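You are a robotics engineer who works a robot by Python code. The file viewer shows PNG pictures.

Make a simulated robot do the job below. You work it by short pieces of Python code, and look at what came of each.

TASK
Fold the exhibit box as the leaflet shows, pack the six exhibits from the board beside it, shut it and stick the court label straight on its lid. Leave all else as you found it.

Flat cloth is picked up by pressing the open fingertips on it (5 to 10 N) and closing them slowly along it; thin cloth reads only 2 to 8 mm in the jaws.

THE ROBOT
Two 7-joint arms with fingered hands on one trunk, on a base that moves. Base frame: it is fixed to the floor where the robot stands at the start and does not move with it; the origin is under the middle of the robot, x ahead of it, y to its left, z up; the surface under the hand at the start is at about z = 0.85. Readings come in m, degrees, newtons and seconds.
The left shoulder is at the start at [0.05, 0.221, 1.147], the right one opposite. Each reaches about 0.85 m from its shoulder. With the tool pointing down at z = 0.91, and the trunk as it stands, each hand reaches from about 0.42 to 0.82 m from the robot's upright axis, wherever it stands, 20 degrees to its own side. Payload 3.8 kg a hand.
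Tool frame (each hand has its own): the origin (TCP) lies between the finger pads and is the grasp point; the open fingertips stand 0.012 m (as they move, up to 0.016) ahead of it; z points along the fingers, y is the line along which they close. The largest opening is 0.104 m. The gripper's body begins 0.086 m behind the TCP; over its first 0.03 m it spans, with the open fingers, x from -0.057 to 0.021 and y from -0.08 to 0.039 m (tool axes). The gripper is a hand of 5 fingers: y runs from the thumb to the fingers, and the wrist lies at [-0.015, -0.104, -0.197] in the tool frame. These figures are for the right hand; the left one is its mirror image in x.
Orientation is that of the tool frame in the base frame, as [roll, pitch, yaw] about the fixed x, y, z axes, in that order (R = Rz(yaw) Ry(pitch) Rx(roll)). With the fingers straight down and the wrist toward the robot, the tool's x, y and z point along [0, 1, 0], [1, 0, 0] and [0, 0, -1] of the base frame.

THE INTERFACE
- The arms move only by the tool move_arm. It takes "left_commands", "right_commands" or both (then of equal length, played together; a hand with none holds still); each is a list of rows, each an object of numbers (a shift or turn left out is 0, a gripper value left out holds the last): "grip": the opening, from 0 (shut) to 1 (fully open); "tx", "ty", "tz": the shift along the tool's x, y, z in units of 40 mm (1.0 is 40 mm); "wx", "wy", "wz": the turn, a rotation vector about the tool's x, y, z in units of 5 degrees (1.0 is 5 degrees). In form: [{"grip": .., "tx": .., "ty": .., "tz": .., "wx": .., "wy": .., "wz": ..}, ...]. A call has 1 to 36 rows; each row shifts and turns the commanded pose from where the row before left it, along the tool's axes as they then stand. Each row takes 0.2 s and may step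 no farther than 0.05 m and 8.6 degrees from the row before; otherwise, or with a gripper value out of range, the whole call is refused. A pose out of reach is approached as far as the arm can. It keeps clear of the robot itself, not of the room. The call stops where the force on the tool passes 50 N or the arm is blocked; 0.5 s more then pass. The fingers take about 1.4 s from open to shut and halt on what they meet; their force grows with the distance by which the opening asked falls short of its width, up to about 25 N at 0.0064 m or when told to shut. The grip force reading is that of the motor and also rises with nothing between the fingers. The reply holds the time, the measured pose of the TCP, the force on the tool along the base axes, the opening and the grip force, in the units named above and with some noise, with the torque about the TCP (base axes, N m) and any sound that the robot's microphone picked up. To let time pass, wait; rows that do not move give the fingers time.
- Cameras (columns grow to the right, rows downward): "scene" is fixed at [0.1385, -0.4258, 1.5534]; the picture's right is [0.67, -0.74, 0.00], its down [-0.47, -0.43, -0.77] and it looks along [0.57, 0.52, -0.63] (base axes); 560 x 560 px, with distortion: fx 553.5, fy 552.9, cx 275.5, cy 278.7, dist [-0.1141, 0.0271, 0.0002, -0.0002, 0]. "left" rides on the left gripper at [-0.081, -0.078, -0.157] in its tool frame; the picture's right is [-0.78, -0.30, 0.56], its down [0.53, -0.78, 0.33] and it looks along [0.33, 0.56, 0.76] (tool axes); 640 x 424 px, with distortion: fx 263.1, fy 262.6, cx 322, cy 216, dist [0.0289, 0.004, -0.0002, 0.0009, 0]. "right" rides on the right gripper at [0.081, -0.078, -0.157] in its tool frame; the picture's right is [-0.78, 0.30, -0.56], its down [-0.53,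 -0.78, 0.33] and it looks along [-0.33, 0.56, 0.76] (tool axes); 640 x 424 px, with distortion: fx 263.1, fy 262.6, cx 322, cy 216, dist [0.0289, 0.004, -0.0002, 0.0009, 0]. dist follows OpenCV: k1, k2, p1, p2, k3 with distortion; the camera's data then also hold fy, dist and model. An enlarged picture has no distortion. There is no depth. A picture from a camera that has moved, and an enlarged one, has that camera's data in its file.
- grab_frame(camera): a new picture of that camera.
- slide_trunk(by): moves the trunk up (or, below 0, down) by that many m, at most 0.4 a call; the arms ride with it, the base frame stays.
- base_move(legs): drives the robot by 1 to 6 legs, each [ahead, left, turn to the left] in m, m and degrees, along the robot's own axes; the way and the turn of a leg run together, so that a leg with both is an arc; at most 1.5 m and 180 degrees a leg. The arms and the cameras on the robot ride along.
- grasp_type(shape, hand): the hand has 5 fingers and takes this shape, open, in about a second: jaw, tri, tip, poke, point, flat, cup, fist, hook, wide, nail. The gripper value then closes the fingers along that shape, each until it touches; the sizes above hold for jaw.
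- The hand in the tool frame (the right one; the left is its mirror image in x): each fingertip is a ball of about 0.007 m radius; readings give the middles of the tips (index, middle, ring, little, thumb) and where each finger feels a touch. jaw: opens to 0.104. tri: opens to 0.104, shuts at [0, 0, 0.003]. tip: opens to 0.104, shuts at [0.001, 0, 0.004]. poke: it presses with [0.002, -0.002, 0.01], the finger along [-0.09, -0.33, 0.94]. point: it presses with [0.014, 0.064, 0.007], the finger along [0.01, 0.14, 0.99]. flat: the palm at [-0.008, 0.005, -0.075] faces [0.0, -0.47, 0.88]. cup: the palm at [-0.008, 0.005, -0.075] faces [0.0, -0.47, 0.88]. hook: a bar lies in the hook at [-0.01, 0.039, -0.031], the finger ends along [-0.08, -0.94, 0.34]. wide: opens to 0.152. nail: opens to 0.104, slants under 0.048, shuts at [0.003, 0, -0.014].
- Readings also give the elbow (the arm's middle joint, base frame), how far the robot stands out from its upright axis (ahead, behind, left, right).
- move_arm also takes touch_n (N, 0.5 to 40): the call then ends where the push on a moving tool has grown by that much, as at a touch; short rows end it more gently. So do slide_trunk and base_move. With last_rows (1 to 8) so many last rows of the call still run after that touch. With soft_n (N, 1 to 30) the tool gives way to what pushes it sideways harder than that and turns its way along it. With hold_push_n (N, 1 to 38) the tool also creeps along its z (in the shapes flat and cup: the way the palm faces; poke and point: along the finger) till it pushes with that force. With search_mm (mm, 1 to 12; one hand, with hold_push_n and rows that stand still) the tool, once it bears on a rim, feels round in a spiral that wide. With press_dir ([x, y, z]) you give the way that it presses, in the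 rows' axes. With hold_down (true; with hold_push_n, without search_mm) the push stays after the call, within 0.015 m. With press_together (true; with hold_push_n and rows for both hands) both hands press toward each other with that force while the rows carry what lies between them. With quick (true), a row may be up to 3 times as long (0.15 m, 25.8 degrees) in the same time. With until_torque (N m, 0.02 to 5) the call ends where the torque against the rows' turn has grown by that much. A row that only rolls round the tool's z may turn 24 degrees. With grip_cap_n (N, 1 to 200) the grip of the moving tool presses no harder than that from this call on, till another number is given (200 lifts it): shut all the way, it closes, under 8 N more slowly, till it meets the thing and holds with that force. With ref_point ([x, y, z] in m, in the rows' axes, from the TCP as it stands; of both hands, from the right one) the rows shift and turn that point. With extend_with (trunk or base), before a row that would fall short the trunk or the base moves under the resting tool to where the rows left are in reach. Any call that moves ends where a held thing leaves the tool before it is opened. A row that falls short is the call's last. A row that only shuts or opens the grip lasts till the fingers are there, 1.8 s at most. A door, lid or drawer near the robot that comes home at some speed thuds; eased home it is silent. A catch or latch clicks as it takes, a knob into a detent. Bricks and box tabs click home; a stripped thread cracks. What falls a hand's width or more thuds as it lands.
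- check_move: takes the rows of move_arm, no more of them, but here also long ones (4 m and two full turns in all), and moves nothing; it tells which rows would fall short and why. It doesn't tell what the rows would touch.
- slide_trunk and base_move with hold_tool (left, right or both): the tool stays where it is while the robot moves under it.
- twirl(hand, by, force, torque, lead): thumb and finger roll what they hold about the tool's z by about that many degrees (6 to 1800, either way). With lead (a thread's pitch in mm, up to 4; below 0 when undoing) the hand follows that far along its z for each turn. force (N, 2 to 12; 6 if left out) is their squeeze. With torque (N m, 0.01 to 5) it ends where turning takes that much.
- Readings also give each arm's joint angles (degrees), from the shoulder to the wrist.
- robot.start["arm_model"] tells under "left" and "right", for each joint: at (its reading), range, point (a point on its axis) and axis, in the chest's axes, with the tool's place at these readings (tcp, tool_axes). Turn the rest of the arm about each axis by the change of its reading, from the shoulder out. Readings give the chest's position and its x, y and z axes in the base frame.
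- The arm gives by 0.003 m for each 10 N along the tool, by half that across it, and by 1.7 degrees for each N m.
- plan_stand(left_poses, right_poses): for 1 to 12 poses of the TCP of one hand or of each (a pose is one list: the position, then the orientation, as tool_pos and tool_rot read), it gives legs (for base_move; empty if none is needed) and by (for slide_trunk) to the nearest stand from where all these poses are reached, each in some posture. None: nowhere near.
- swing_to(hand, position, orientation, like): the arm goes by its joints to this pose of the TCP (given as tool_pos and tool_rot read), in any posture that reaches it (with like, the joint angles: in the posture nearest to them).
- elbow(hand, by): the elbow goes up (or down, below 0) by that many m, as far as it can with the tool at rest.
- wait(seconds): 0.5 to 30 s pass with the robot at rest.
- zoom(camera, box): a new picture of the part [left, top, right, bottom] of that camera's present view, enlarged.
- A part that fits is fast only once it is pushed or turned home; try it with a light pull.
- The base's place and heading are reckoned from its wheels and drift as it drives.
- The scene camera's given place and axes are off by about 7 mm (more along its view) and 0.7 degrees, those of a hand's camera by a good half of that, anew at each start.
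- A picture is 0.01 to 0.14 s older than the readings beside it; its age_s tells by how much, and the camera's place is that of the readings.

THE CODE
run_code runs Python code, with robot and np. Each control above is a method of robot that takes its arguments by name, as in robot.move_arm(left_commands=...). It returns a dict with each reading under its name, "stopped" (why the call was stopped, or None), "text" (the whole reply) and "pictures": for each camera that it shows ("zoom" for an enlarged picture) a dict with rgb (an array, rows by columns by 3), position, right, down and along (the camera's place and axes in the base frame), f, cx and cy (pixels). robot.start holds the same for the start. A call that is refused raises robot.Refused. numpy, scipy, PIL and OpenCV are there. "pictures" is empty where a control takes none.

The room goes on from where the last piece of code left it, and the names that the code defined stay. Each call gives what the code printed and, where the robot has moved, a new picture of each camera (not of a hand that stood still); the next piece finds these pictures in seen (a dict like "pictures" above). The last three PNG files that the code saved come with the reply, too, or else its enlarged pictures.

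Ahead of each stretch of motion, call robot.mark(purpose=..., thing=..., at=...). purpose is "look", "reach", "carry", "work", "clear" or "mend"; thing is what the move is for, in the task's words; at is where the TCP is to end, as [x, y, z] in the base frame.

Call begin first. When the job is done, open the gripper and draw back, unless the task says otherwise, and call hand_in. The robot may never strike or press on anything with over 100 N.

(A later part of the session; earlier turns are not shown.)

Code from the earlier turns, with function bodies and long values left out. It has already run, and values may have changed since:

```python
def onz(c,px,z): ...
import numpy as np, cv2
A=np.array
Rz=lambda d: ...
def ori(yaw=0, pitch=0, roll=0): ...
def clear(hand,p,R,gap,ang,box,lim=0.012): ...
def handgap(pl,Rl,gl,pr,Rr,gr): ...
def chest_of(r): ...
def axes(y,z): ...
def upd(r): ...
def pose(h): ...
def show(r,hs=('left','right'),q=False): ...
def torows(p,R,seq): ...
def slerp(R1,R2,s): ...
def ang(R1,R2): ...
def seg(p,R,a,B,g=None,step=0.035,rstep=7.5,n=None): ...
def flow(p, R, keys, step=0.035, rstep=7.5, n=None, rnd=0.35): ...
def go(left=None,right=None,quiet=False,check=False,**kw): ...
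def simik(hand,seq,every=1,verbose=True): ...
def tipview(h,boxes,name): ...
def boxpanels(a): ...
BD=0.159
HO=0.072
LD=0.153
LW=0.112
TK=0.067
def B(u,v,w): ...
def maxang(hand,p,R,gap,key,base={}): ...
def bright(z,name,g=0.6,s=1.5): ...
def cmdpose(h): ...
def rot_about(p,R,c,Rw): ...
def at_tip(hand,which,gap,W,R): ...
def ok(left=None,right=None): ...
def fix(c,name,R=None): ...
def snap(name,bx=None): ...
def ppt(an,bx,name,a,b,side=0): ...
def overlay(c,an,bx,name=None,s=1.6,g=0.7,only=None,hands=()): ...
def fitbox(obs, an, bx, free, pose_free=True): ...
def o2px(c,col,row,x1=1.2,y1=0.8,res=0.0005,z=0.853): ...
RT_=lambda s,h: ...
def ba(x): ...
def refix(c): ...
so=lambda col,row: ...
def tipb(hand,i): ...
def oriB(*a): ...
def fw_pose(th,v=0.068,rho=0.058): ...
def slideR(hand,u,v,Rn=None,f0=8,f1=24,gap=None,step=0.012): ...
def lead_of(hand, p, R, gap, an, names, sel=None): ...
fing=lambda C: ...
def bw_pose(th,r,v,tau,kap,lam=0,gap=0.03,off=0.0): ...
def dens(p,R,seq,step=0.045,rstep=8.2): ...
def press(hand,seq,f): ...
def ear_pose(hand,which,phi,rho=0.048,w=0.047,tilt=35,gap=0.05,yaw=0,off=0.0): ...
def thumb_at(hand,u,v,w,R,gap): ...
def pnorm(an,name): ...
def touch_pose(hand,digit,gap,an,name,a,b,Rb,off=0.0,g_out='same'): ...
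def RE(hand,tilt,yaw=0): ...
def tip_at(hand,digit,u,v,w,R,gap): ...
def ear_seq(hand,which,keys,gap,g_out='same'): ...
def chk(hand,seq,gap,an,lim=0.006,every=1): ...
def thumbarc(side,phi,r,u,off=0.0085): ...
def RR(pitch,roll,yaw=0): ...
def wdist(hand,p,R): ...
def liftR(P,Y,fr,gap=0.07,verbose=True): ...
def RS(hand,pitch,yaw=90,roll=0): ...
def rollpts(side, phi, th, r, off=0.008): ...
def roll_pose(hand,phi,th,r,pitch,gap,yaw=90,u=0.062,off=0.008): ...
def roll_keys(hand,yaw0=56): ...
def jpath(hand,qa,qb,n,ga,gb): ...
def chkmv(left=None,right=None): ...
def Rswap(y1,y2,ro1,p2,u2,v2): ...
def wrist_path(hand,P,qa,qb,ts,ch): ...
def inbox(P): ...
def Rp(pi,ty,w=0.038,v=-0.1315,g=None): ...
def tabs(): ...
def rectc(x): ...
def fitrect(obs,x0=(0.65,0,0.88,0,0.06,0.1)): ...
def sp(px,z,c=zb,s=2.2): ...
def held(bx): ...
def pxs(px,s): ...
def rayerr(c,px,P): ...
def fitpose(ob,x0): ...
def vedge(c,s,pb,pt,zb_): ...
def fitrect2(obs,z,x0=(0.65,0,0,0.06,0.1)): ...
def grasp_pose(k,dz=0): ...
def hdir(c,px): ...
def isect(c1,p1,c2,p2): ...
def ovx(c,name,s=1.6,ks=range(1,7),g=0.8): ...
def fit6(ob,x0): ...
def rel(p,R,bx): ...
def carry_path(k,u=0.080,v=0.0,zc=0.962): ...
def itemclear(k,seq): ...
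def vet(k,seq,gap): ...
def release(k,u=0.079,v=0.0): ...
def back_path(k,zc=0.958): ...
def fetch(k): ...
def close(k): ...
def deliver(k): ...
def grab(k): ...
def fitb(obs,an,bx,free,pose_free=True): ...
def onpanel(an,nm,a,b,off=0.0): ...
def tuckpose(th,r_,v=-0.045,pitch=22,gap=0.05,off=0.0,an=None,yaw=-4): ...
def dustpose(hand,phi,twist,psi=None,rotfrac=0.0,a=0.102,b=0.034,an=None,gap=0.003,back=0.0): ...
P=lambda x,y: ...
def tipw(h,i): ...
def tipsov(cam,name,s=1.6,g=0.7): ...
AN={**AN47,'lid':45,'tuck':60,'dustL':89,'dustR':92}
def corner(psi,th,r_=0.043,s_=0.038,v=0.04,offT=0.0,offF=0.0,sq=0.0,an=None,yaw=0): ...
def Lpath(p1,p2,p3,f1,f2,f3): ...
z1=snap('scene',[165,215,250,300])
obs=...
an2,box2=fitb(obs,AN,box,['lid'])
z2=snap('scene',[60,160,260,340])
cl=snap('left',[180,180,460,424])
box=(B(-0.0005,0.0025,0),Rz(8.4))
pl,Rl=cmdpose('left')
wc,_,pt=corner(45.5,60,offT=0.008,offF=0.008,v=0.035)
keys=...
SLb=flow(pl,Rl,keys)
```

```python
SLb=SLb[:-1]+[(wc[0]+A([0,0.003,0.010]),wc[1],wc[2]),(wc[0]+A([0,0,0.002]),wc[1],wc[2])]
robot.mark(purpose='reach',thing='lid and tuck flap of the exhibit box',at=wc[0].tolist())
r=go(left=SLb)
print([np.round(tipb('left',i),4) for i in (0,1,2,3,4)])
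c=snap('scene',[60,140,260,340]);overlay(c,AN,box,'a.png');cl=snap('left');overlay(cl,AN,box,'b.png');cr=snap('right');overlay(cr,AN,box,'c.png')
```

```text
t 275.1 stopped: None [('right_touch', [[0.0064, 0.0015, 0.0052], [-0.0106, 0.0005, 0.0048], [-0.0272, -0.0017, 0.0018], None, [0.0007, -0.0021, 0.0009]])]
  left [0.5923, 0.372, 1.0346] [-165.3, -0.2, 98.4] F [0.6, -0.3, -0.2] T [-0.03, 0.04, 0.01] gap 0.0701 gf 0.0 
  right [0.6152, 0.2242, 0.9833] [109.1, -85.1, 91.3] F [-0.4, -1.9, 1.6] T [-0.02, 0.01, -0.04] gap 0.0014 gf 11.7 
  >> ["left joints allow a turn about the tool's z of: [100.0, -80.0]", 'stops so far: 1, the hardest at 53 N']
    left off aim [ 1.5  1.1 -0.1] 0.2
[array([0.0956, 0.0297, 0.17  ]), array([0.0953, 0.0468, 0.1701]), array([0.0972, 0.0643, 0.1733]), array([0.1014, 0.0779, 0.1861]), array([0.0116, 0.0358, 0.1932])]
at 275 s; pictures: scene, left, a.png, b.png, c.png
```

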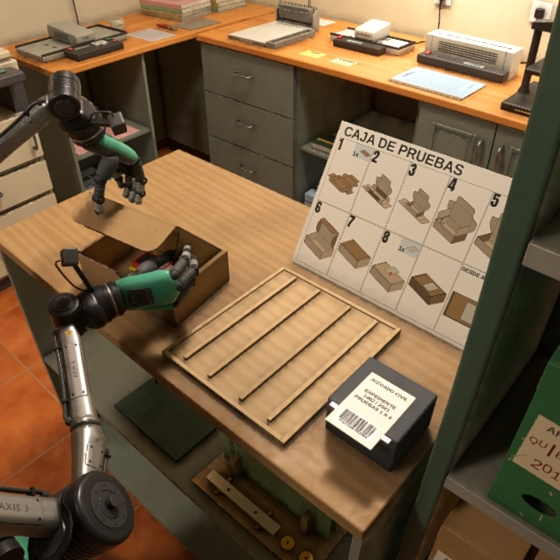

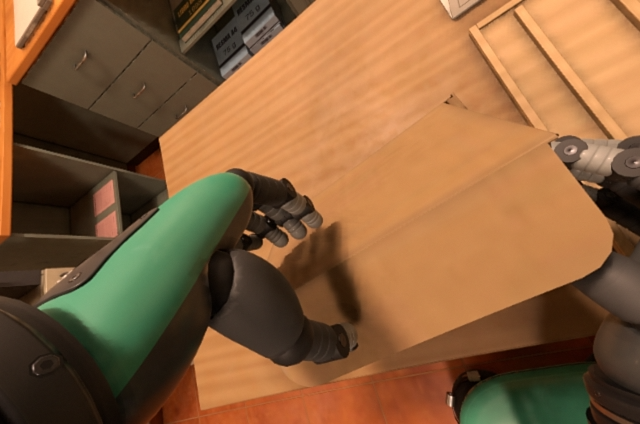

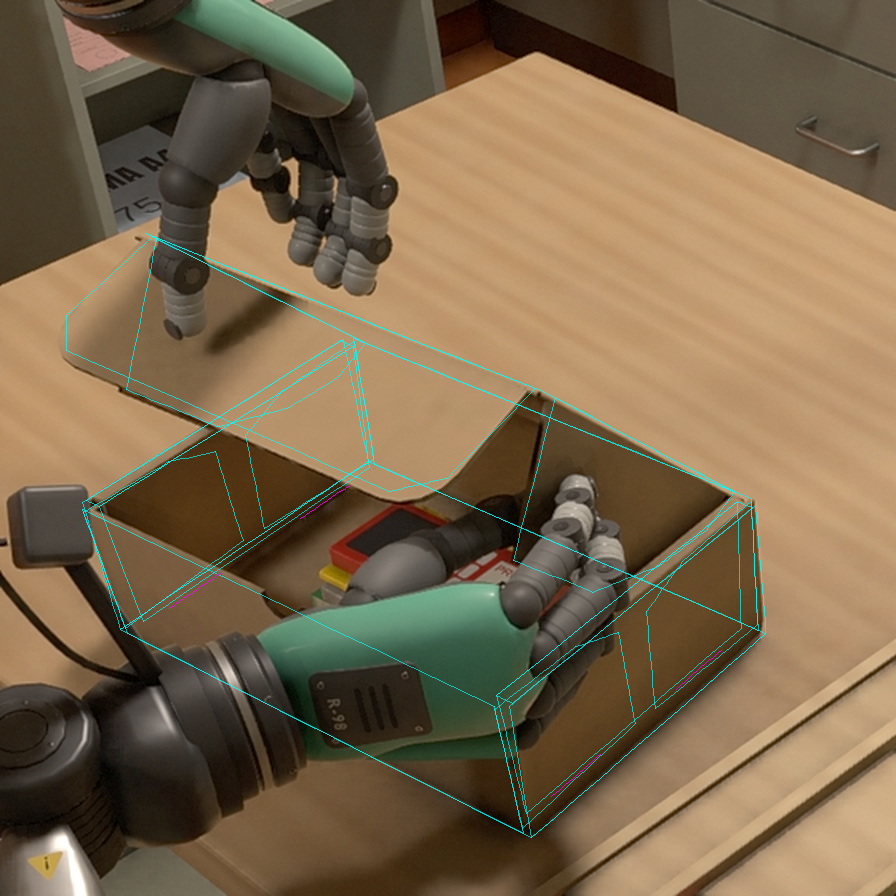

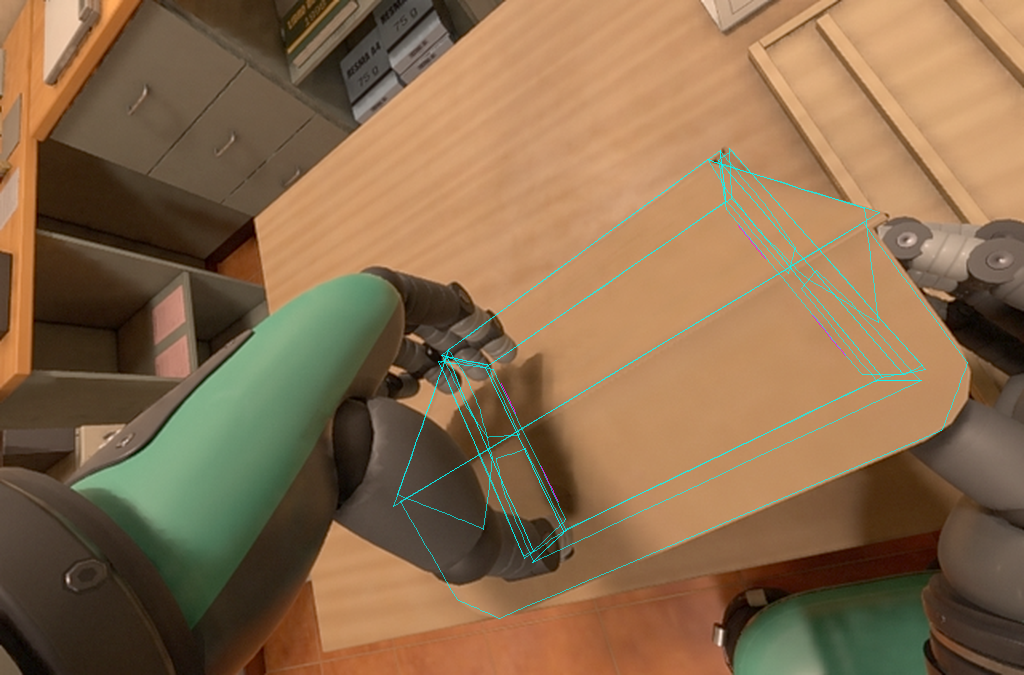

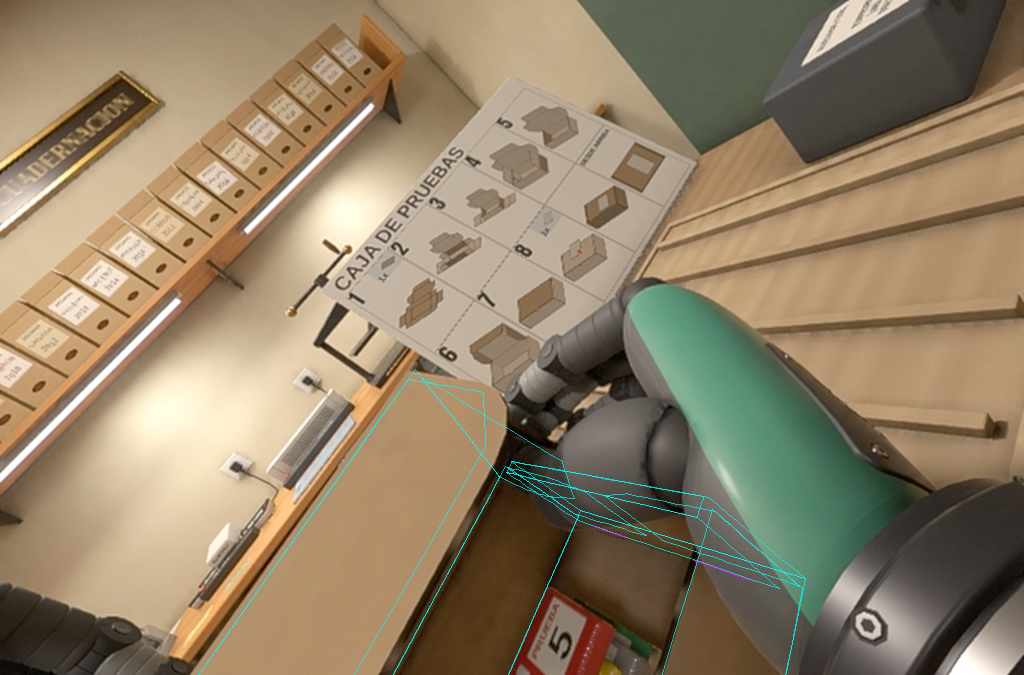

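```python
AN.update(lid=46,tuck=61)
w1,_,_=corner(46.3,62,r_=0.044,s_=0.039,v=0.035)
pl,Rl=cmdpose('left');pr,Rr=cmdpose('right')
SLc=[((pl+w1[0])/2,slerp(Rl,w1[1],0.5),(0.07+w1[2])/2),w1,w1]
robot.mark(purpose='reach',thing='lid and tuck flap of the exhibit box',at=w1[0].tolist())
r=go(left=SLc[:2])
print([np.round(tipb('left',i),4) for i in (0,1,2,3,4)])
if r.get('left_touch') is not None:
    robot.mark(purpose='clear',thing='right dust flap',at=pr.tolist())
    r=go(right=[(pr,Rr,0.022)],grip_cap_n=25)
c=snap('scene',[60,140,260,340]);overlay(c,AN,box,'a.png');cl=snap('left');overlay(cl,AN,box,'b.png')
```

```text
t 276.0 stopped: None [('left_touch', [[-0.0064, 0.036, 0.0094], [0.0099, 0.04, 0.0115], None, None, None]), ('right_touch', [[0.0057, 0.0025, 0.0046], [-0.0103, -0.0006, 0.0048], [-0.0273, -0.0006, 0.0012], None, [-0.0001, -0.0033, 0.0011]])]
  left [0.5869, 0.3693, 1.0241] [-166.9, 0.1, 98.3] F [1.3, 0.0, 1.6] T [0.05, -0.04, -0.01] gap 0.066 gf 0.0 
  right [0.6151, 0.2235, 0.9818] [110.3, -85.0, 90.2] F [-1.9, -1.9, 1.4] T [-0.01, -0.03, -0.04] gap 0.001 gf 12.1 
  >> ["left joints allow a turn about the tool's z of: [110.0, -80.0]", 'stops so far: 1, the hardest at 53 N']
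    left off aim [-0.4 -1.   0.8] 0.3
[array([0.0875, 0.0275, 0.162 ]), array([0.0872, 0.0453, 0.1612]), array([0.0892, 0.0622, 0.165 ]), array([0.0929, 0.076 , 0.1757]), array([0.0093, 0.0341, 0.1805])]
t 276.8 stopped: None [('left_touch', [None, [0.0086, 0.0397, 0.0122], None, None, None]), ('right_touch', [[0.0056, 0.0036, 0.0049], None, None, None, None])]
  left [0.5872, 0.3695, 1.0239] [-166.9, 0.1, 98.3] F [0.1, -0.2, 1.6] T [0.02, -0.06, 0.01] gap 0.0673 gf 0.1 
  right [0.6129, 0.2272, 0.982] [110.3, -85.0, 90.3] F [0.2, -1.1, 0.3] T [0.0, -0.01, -0.01] gap 0.0052 gf 0.1 
  >> ["right joints allow a turn about the tool's z of: [80.0, -360.0]", 'stops so far: 1, the hardest at 53 N']
    right off aim [-2.6  2.6 -1. ] 0.2
at 277 s; pictures: scene, right, left, a.png, b.png
```

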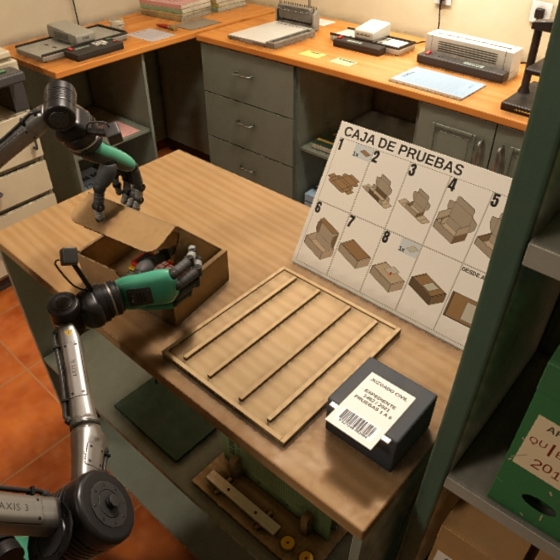

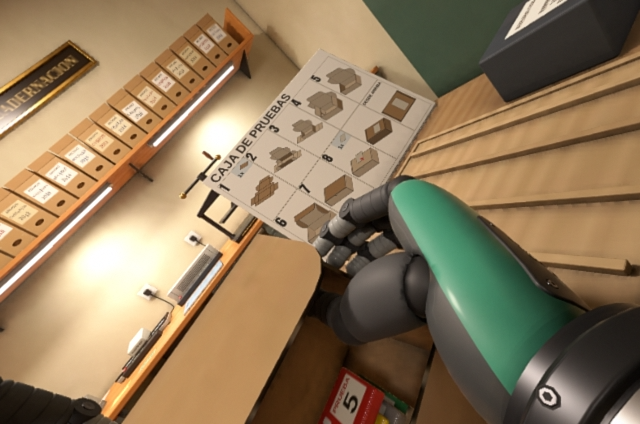

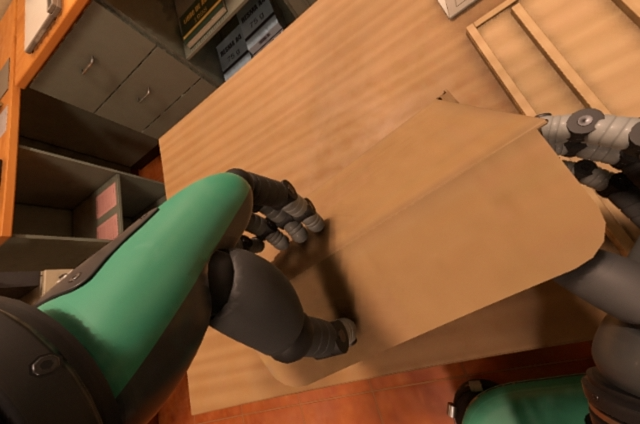

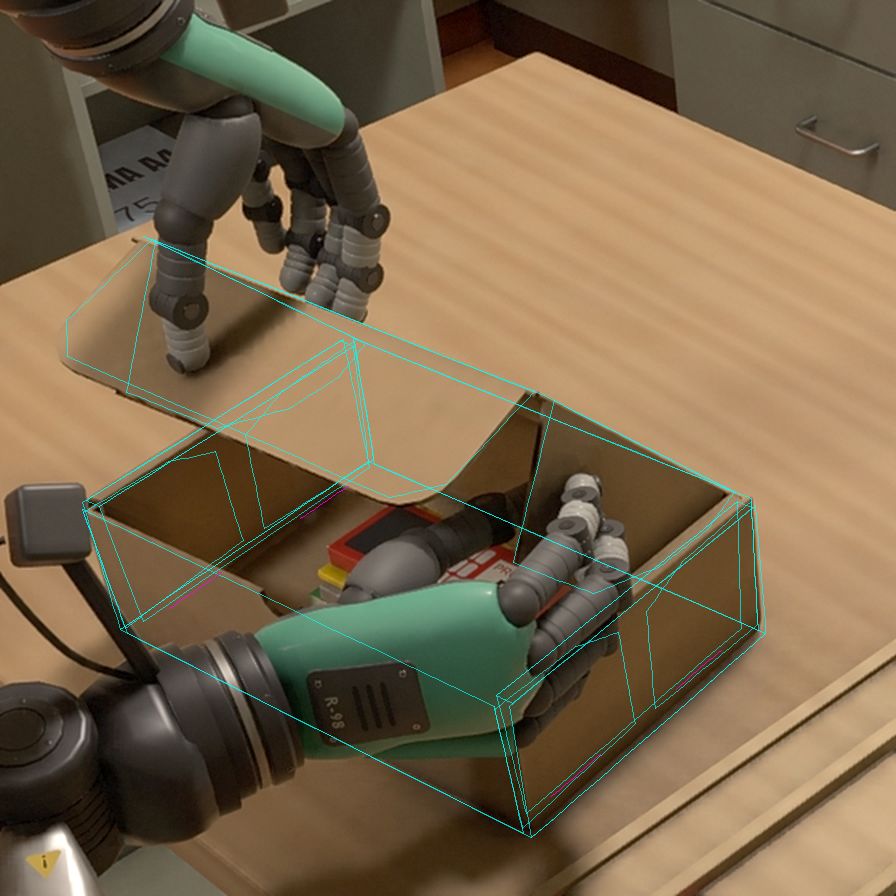

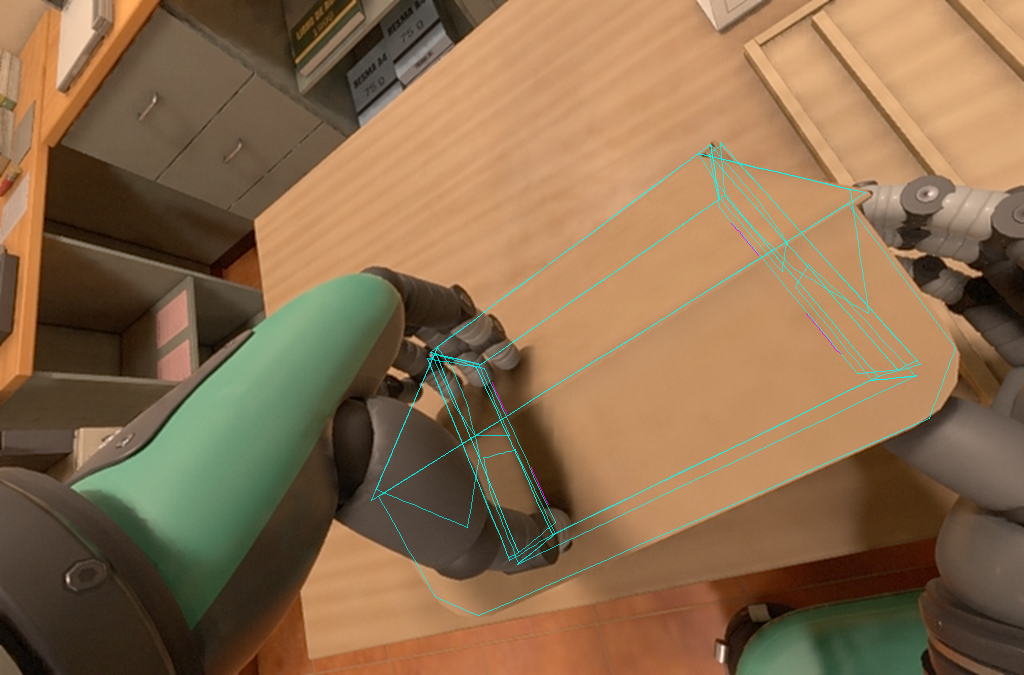

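```python
r=robot.wait(seconds=0.5);upd(r)
print('\n'.join(l for l in r['text'].split('\n') if 'touch' in l or 'gap' in l or 'force' in l or 'pos' in l))
for h in('left','right'):print([np.round(tipb(h,i),4) for i in (0,1,2,3,4)])
```

```text
left_tool_pos: [0.5874, 0.3691, 1.0237]
left_force: [0.1, 0.1, 0.5]
left_mean force: [0.34, 0.09, 0.94]
left_finger_gap: 0.0673
left_gripper_force: 0.1
left_touch: [-, [0.0085, 0.039, 0.012], -, -, -]
right_tool_pos: [0.6156, 0.226, 0.9839]
right_force: [-0.1, -0.5, -0.9]
right_mean force: [-0.07, -0.13, 0.04]
right_finger_gap: 0.0197
right_gripper_force: 0.0
chest position: [0.0121, 0.2418, 1.1537]
[array([0.088 , 0.0272, 0.1616]), array([0.0877, 0.045 , 0.1608]), array([0.0897, 0.062 , 0.1646]), array([0.0933, 0.0757, 0.1752]), array([0.0097, 0.0334, 0.1805])]
[array([ 0.0644, -0.1282,  0.1418]), array([ 0.0647, -0.1297,  0.1249]), array([ 0.0606, -0.1329,  0.1075]), array([ 0.0484, -0.1383,  0.0944]), array([ 0.0556, -0.0928,  0.1324])]
at 278 s; pictures: scene
```

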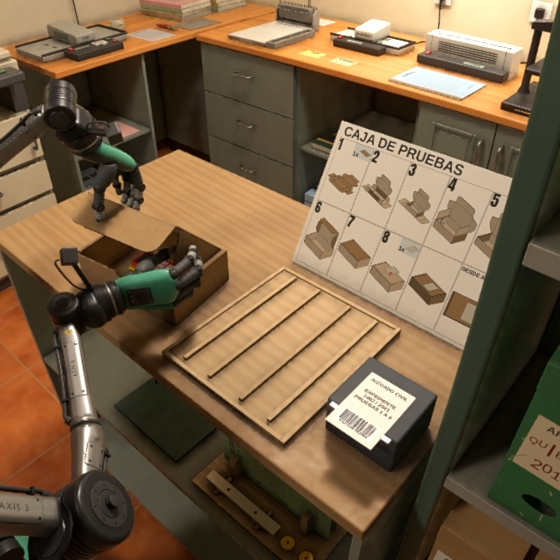

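```python
zs=snap('scene',[315,350,445,480]);bright(zs,'a.png',0.8,1.8)
zr=snap('right',[465,0,640,116]);bright(zr,'b.png',0.7,1.6)
```

```text
at 278 s; pictures: a.png, b.png
```

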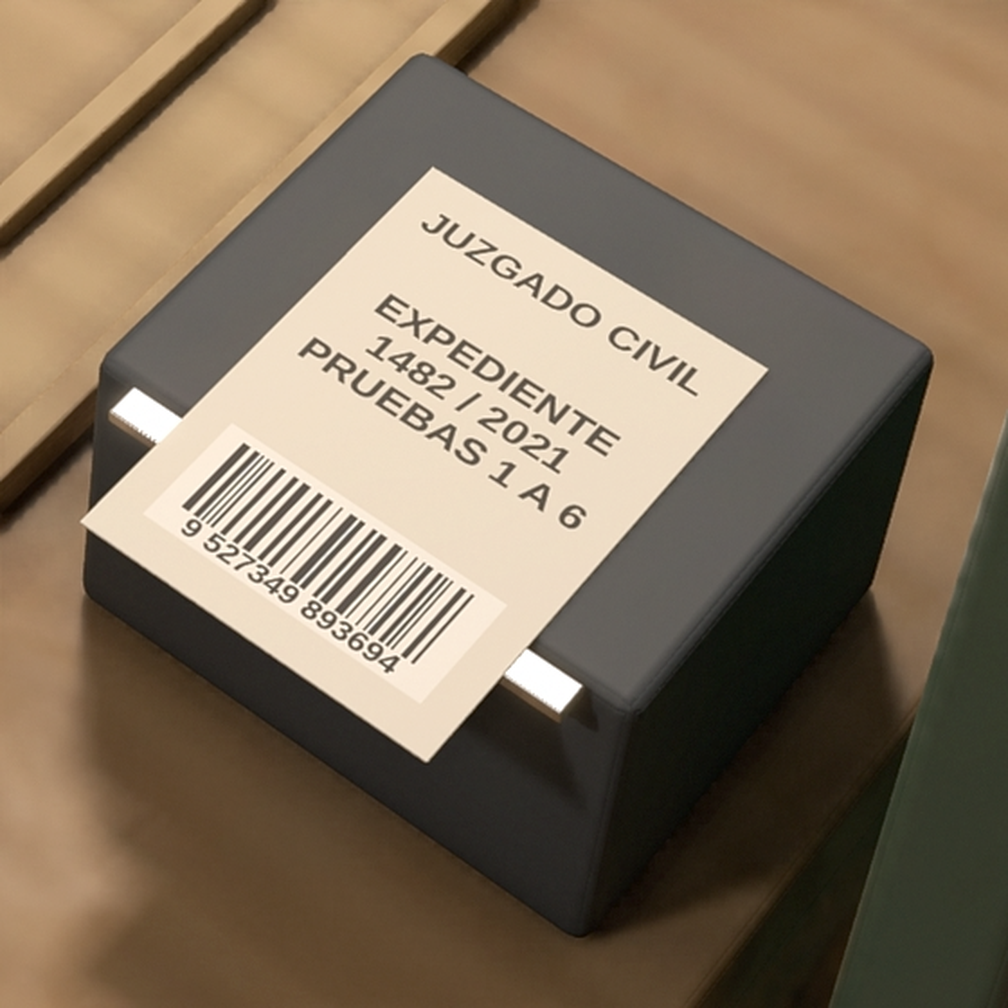

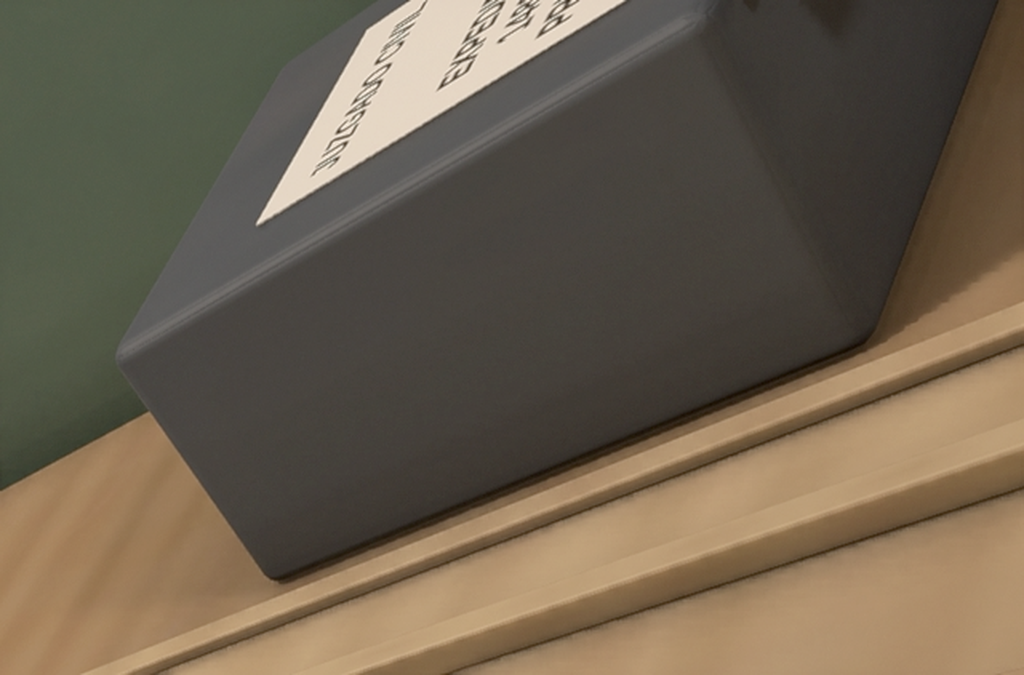

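```python
Q=lambda x,y:pxs((x,y),1.8)
lab=[onz(zs,Q(*p),0.9357) for p in((433,167),(769,370),(428,762),(80,522))]
print(np.round(lab,4));print([round(np.linalg.norm(lab[i]-lab[(i+1)%4]),4) for i in range(4)])
print('bar',np.round(onz(zs,Q(108,413),0.935),4),np.round(onz(zs,Q(560,714),0.935),4))
pr,Rr=cmdpose('right')
Rlab=ori(0,82)
keysR=[(B(0.012,-0.113,0.137),Rr,0.022),(B(-0.02,-0.17,0.145),slerp(Rr,Rlab,0.1),0.022),(B(-0.04,-0.27,0.14),slerp(Rr,Rlab,0.4),0.03)]
SRb=flow(pr,Rr,keysR)
pl,Rl=pose('left')
for w in SRb: print(np.round(inbox(w[0]),3),round(wdist('right',w[0],w[1]),3),clear('right',w[0],w[1],w[2],AN,box,0.012),round(handgap(pl,Rl,0.066,w[0],w[1],w[2]),3))
print(chkmv(right=SRb))
def tipinfo(an):
    P_=inbox(onpanel(an,'tuck',0,TK,-0.001));return np.round(P_[[0,2]],4)
for psi,th in((58,101),(62,101),(64,101),(66,101),(69,101),(71,101)): print(psi,th,tipinfo({**AN,'lid':psi,'tuck':th}))
```

```text
[[ 0.6404 -0.1549  0.9357]
 [ 0.6405 -0.2291  0.9357]
 [ 0.5299 -0.2294  0.9357]
 [ 0.5294 -0.1552  0.9357]]
[np.float64(0.0742), np.float64(0.1106), np.float64(0.0742), np.float64(0.111)]
bar [ 0.5523 -0.1438  0.935 ] [ 0.5531 -0.2407  0.935 ]
[ 0.024 -0.113  0.136] 0.455 {'dustR': (11, (0, -18, 2))} 0.121
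[ 0.002 -0.131  0.14 ] 0.43 {} 0.139
[-0.014 -0.16   0.143] 0.408 {} 0.168
[-0.024 -0.188  0.144] 0.395 {} 0.194
[-0.029 -0.215  0.143] 0.388 {} 0.223
[-0.035 -0.243  0.141] 0.384 {} 0.241
[-0.04 -0.27  0.14] 0.382 {} 0.259
every row is in reach
58 101 [0.0076 0.0982]
62 101 [0.0063 0.0874]
64 101 [0.0059 0.082 ]
66 101 [0.0057 0.0766]
69 101 [0.0058 0.0684]
71 101 [0.0061 0.063 ]
at 278 s; pictures: scene
```

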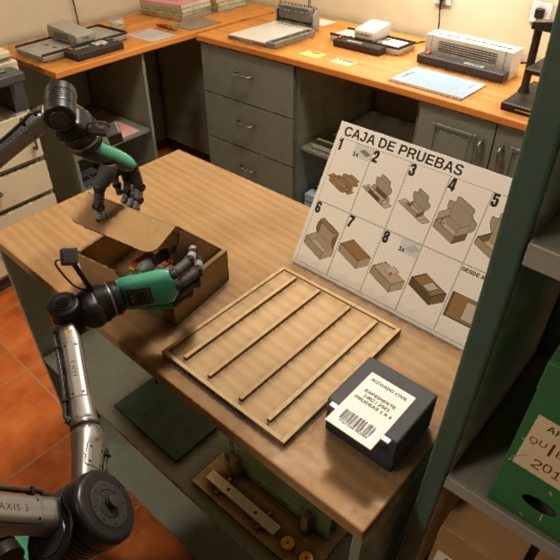

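```python
pl,Rl=cmdpose('left')
ths=np.linspace(62,101,7)[1:]
SLd=[(pl,Rl,None)]*3
for th in ths:
    f=(th-62)/39
    SLd.append(corner(46.3+f*7.7,th,r_=0.044-0.003*f,s_=0.039-0.003*f,v=0.035,sq=0.002*f)[0])
SLd.append(SLd[-1])
print([round(w[2],4) for w in SLd[3:]]);print(chkmv(SLd,SRb))
robot.mark(purpose='work',thing='tuck flap of the exhibit box',at=SLd[-1][0].tolist())
r=go(left=SLd,right=SRb)
print([np.round(tipb('left',i),4) for i in (0,1,2,3,4)])
AN.update(lid=54,tuck=101,dustR=89)
c=snap('scene',[60,150,250,340]);overlay(c,AN,box,'a.png');cl=snap('left');overlay(cl,AN,box,'b.png');cr=snap('right');overlay(cr,AN,box,'c.png')
```

```text
[np.float64(0.0627), np.float64(0.0596), np.float64(0.0564), np.float64(0.053), np.float64(0.0495), np.float64(0.0458), np.float64(0.0458)]
every row is in reach
t 280.0 stopped: None [('left_touch', [[-0.0061, 0.024, 0.0074], None, [0.0275, 0.0216, 0.0039], None, [-0.0005, -0.028, 0.007]])]
  left [0.5795, 0.3684, 0.9975] [163.9, 0.1, 98.2] F [-2.8, -0.6, 4.9] T [0.01, 0.07, -0.03] gap 0.0481 gf 5.2 
  right [0.5429, 0.0549, 0.9886] [102.4, -51.1, 94.0] F [0.6, 0.1, 0.6] T [0.01, 0.03, -0.02] gap 0.027 gf 0.0 
  >> ["left joints allow a turn about the tool's z of: [220.0, -110.0]", "right joints allow a turn about the tool's z of: [150.0, -140.0]", 'stops so far: 1, the hardest at 53 N']
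    left off aim [-2.1 -1.1  0.5] 0.2
    right off aim [-0.3 -0.6 -1.4] 0.2
[array([0.0721, 0.0273, 0.1522]), array([0.0721, 0.0457, 0.1536]), array([0.0677, 0.0624, 0.1536]), array([0.0658, 0.0758, 0.1676]), array([0.0124, 0.0344, 0.1361])]
at 280 s; pictures: scene, right, left, a.png, b.png, c.png
```

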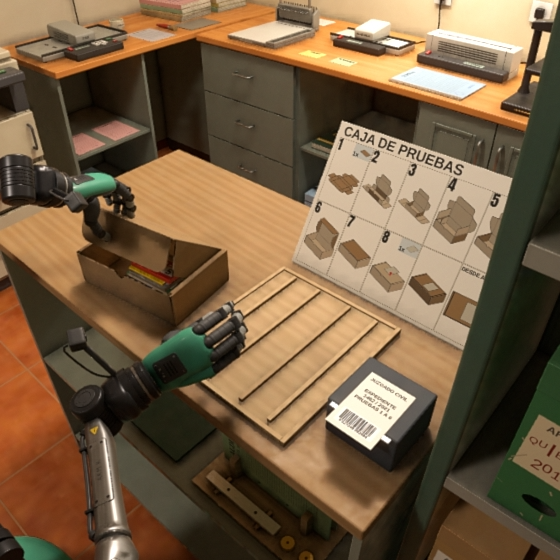

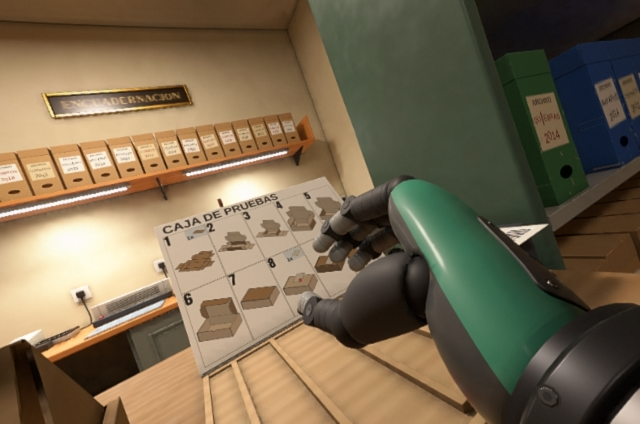

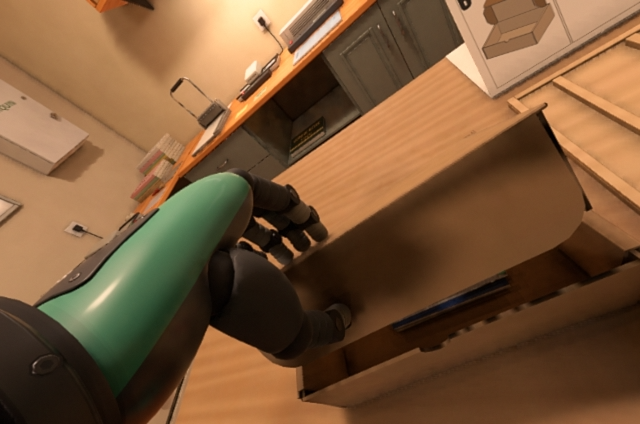

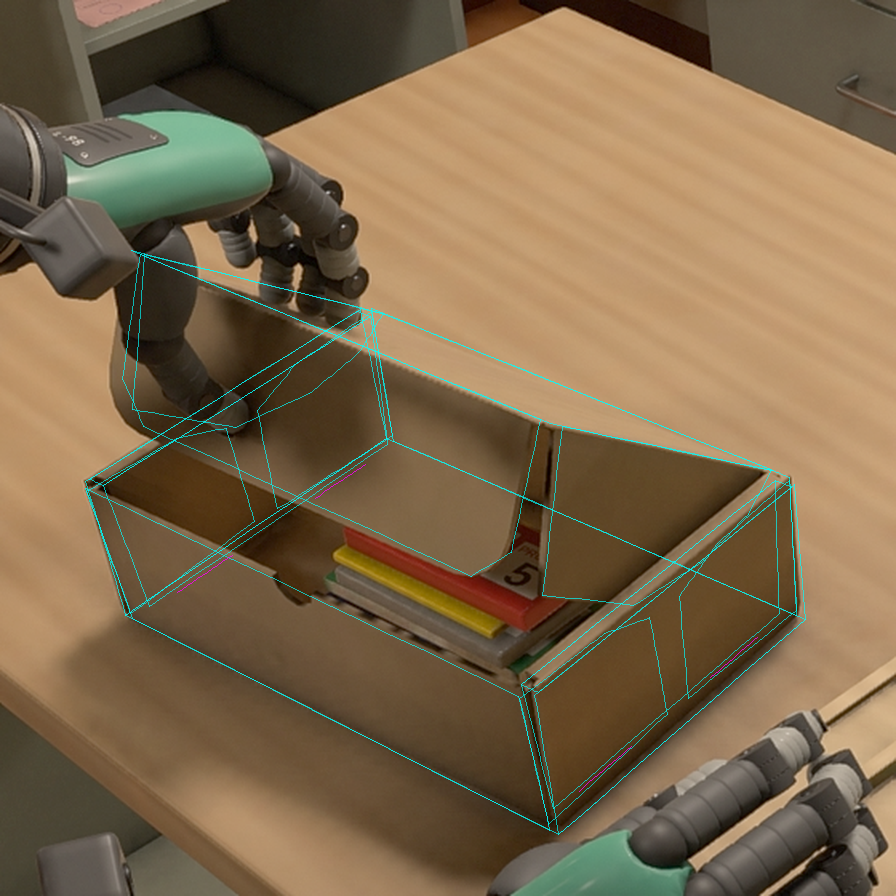

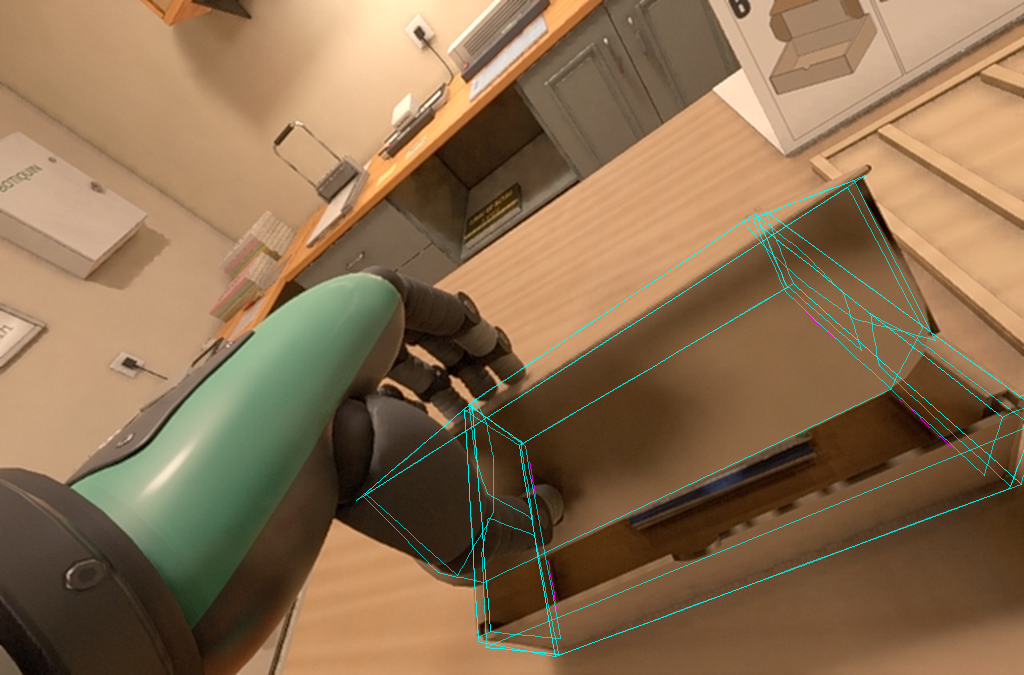

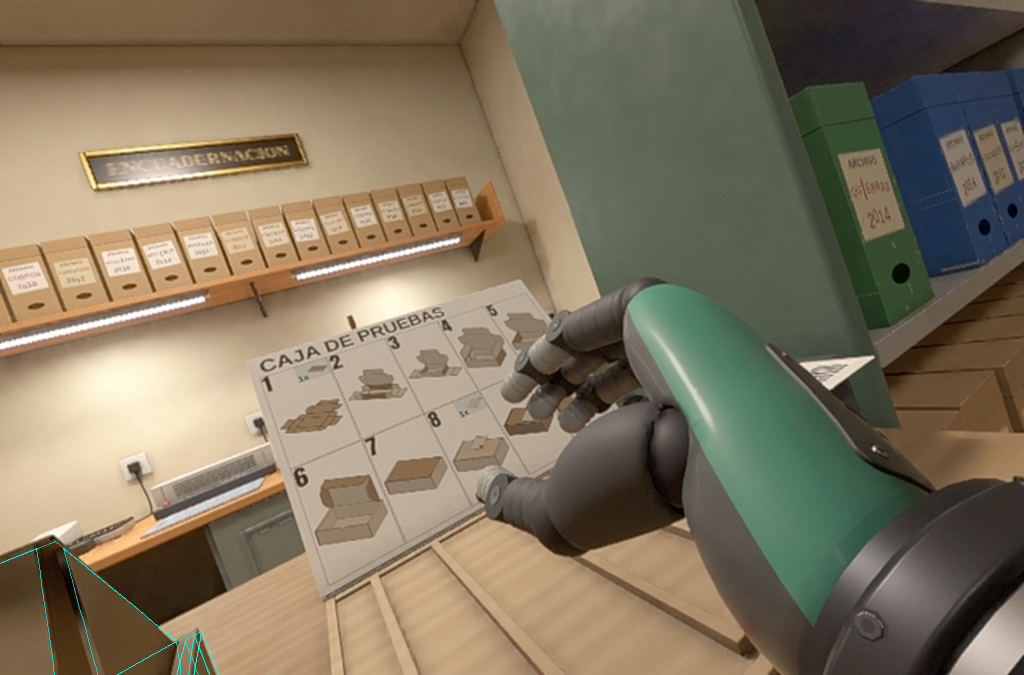

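```python
AN['front']=90
seq=[(57.5,103),(61,104.5),(65,105),(68.5,105),(71.5,105)]
SLe=[corner(ps,th,r_=0.041,s_=0.036,v=0.035,sq=0.0022)[0] for ps,th in seq]
for (ps,th),w in zip(seq,SLe): print(tipinfo({**AN,'lid':ps,'tuck':th}),clear('left',w[0],w[1],w[2]+0.002,{**AN,'lid':ps,'tuck':th},box,0.01))
print(chkmv(SLe))
robot.mark(purpose='work',thing='lid of the exhibit box',at=SLe[-1][0].tolist())
r=go(left=SLe,touch_n=7)
print([np.round(tipb('left',i),4) for i in (0,1,2,3,4)])
AN.update(lid=71.5,tuck=105)
c=snap('scene',[70,190,240,340]);overlay(c,AN,box,'a.png');cl=snap('left',[280,120,640,424]);bright(cl,'b.png',0.5,1.6);bright(c,'c.png',0.55,1.6)
```

```text
[0.01   0.0986] {'lid': (-1, (11, 31, 4)), 'tuck': (0, (0, -31, 2))}
[0.0104 0.0888] {'lid': (-1, (11, 30, 4)), 'tuck': (0, (0, -30, 2))}
[0.0103 0.0781] {'lid': (-1, (11, 30, 4)), 'tuck': (0, (0, -30, 2))}
[0.0103 0.0688] {'lid': (-1, (11, 30, 4)), 'tuck': (0, (0, -30, 2))}
[0.0108 0.0609] {'front': (8, (0, -30, 2)), 'lid': (-1, (11, 30, 4)), 'tuck': (0, (0, -30, 2))}
every row is in reach
t 282.1 stopped: None [('left_touch', [[-0.0056, 0.0243, 0.0066], [0.0111, 0.0242, 0.007], [0.0274, 0.022, 0.0035], None, [0.0007, -0.0278, 0.0076]])]
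  left [0.5641, 0.3676, 0.9593] [144.1, -0.1, 98.4] F [-1.3, -1.3, 3.0] T [-0.03, 0.06, 0.02] gap 0.0446 gf 2.1 
  right [0.5431, 0.0548, 0.9885] [102.4, -51.1, 94.0] F [-0.6, -0.4, 0.4] T [0.0, 0.01, 0.02] gap 0.027 gf 0.1 
  >> ["left joints allow a turn about the tool's z of: [270.0, -90.0]", 'stops so far: 1, the hardest at 53 N']
    left off aim [-2.4  0.3  1.6] 0.2
[array([0.0523, 0.0297, 0.1235]), array([0.052 , 0.0466, 0.1233]), array([0.0479, 0.0635, 0.1245]), array([0.041 , 0.0789, 0.1348]), array([0.0033, 0.0356, 0.0883])]
at 282 s; pictures: scene, left, a.png, b.png, c.png
```

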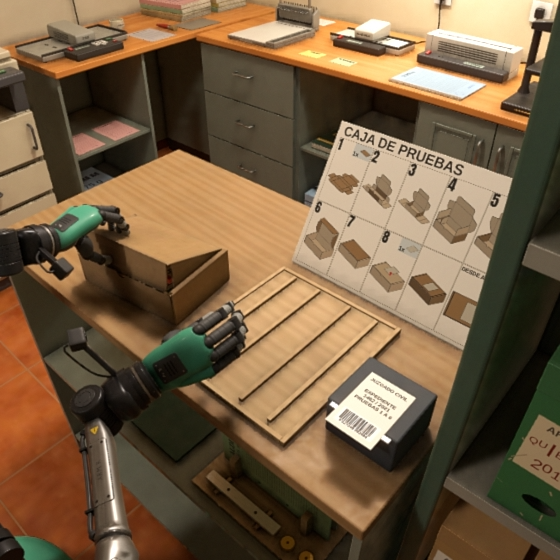

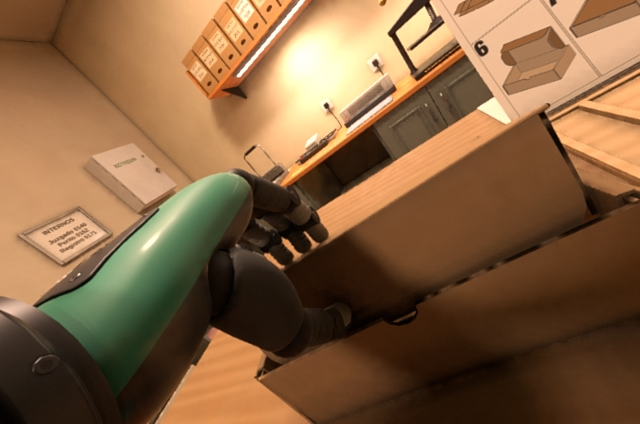

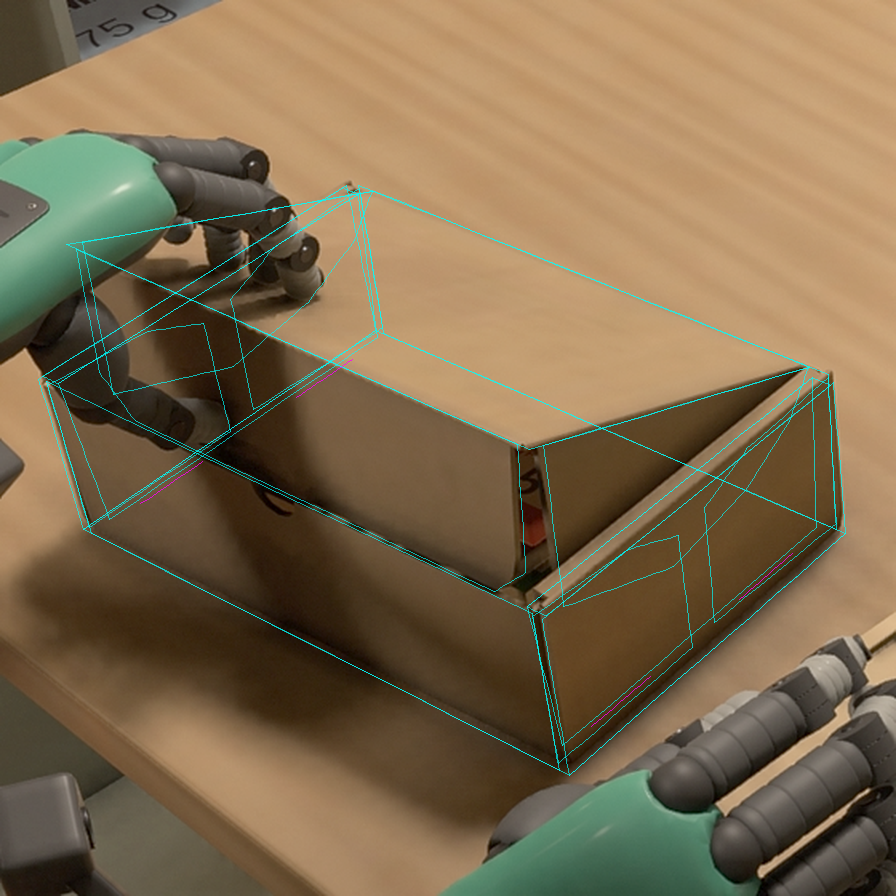

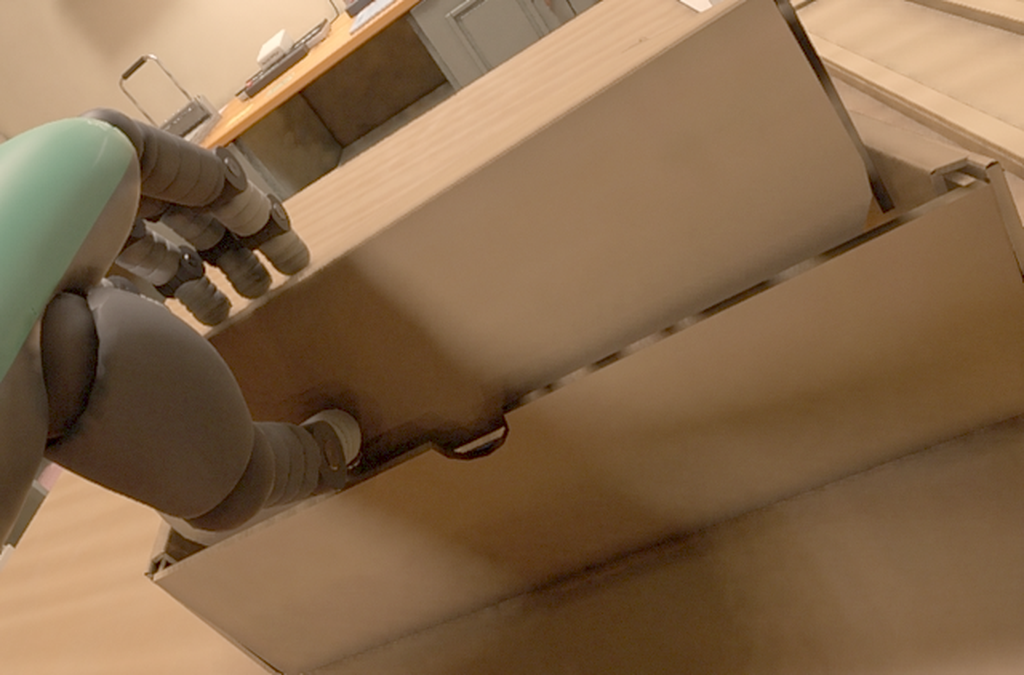

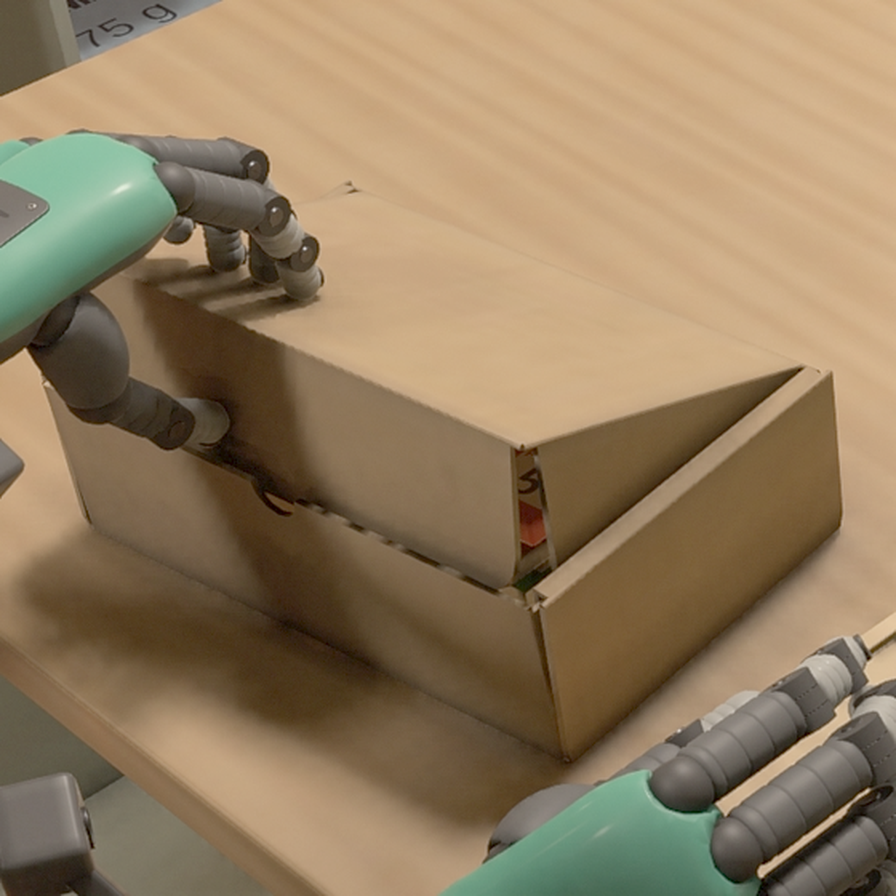

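```python
def fpress(lid,s_,tu,tw,v=0.035):
    an={**AN,'lid':lid}
    f=inbox(onpanel(an,'lid',v,LD-s_,-0.0085));t=A([tu,v,tw])
    D=np.linalg.norm(f-t);y=(f-t)/D;pitch=np.degrees(np.arctan2(y[2],y[0]));Rb=ori(0,pitch)
    return (B(*((t+f)/2-Rb@A([0,0,0.003]))),box[1]@Rb,D-0.0144),pitch
seq=[(72.5,0.0355,-0.003,0.090),(74,0.0365,-0.009,0.093),(76.5,0.0375,-0.013,0.094),(80,0.0385,-0.016,0.094),(84,0.040,-0.018,0.093),(88,0.041,-0.019,0.091),(91,0.0415,-0.019,0.089),(93,0.0415,-0.019,0.085)]
SLf=[]
for q in seq:
    w,pt=fpress(*q);SLf.append(w);print(q[0],round(pt,1),round(w[2],4),clear('left',*w,{**AN,'lid':q[0],'tuck':100 if q[0]<80 else 92},box,0.008))
print(chkmv(SLf))
robot.mark(purpose='work',thing='lid of the exhibit box',at=SLf[-1][0].tolist())
r=go(left=SLf,touch_n=12)
print([np.round(tipb('left',i),4) for i in (0,1,2,3,4)])
AN.update(lid=92,tuck=90)
c=snap('scene',[70,190,240,340]);overlay(c,AN,box,'a.png');cl=snap('left');bright(cl,'b.png',0.6,1.6);bright(c,'c.png',0.55,1.6)
```

```text
72.5 28.9 0.0502 {'lid': (-1, (11, 32, 4)), 'tuck': (6, (0, -32, 2))}
74 21.9 0.0528 {'lid': (-1, (11, 34, 4))}
76.5 16.2 0.0538 {'lid': (-1, (11, 34, 4))}
80 10.2 0.054 {'lid': (-1, (11, 34, 4))}
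84 4.2 0.0546 {'lid': (-1, (11, 35, 4))}
88 -0.6 0.055 {'lid': (-1, (11, 35, 4))}
91 -3.8 0.0549 {'lid': (-1, (11, 35, 4))}
93 -3.7 0.0546 {'lid': (-1, (11, 35, 4))}
every row is in reach
t 284.1 stopped: None [('left_touch', [[-0.0104, 0.036, 0.0124], None, None, None, None])]
  left [0.5569, 0.3661, 0.937] [-176.5, 0.1, 98.7] F [-0.8, 0.1, 1.9] T [-0.03, -0.09, 0.02] gap 0.0558 gf 0.1 
  right [0.5433, 0.0551, 0.9884] [102.4, -51.1, 94.0] F [-0.2, -0.1, 1.1] T [-0.01, 0.02, -0.02] gap 0.027 gf 0.2 
  >> ["left joints allow a turn about the tool's z of: [150.0, -130.0]", 'stops so far: 1, the hardest at 53 N']
    left off aim [3.2 0.7 1.3] 0.4
[array([0.053 , 0.0295, 0.0819]), array([0.053 , 0.0459, 0.0813]), array([0.0495, 0.0637, 0.0849]), array([0.0506, 0.0781, 0.096 ]), array([-0.0173,  0.0342,  0.0866])]
at 284 s; pictures: scene, left, a.png, b.png, c.png
```

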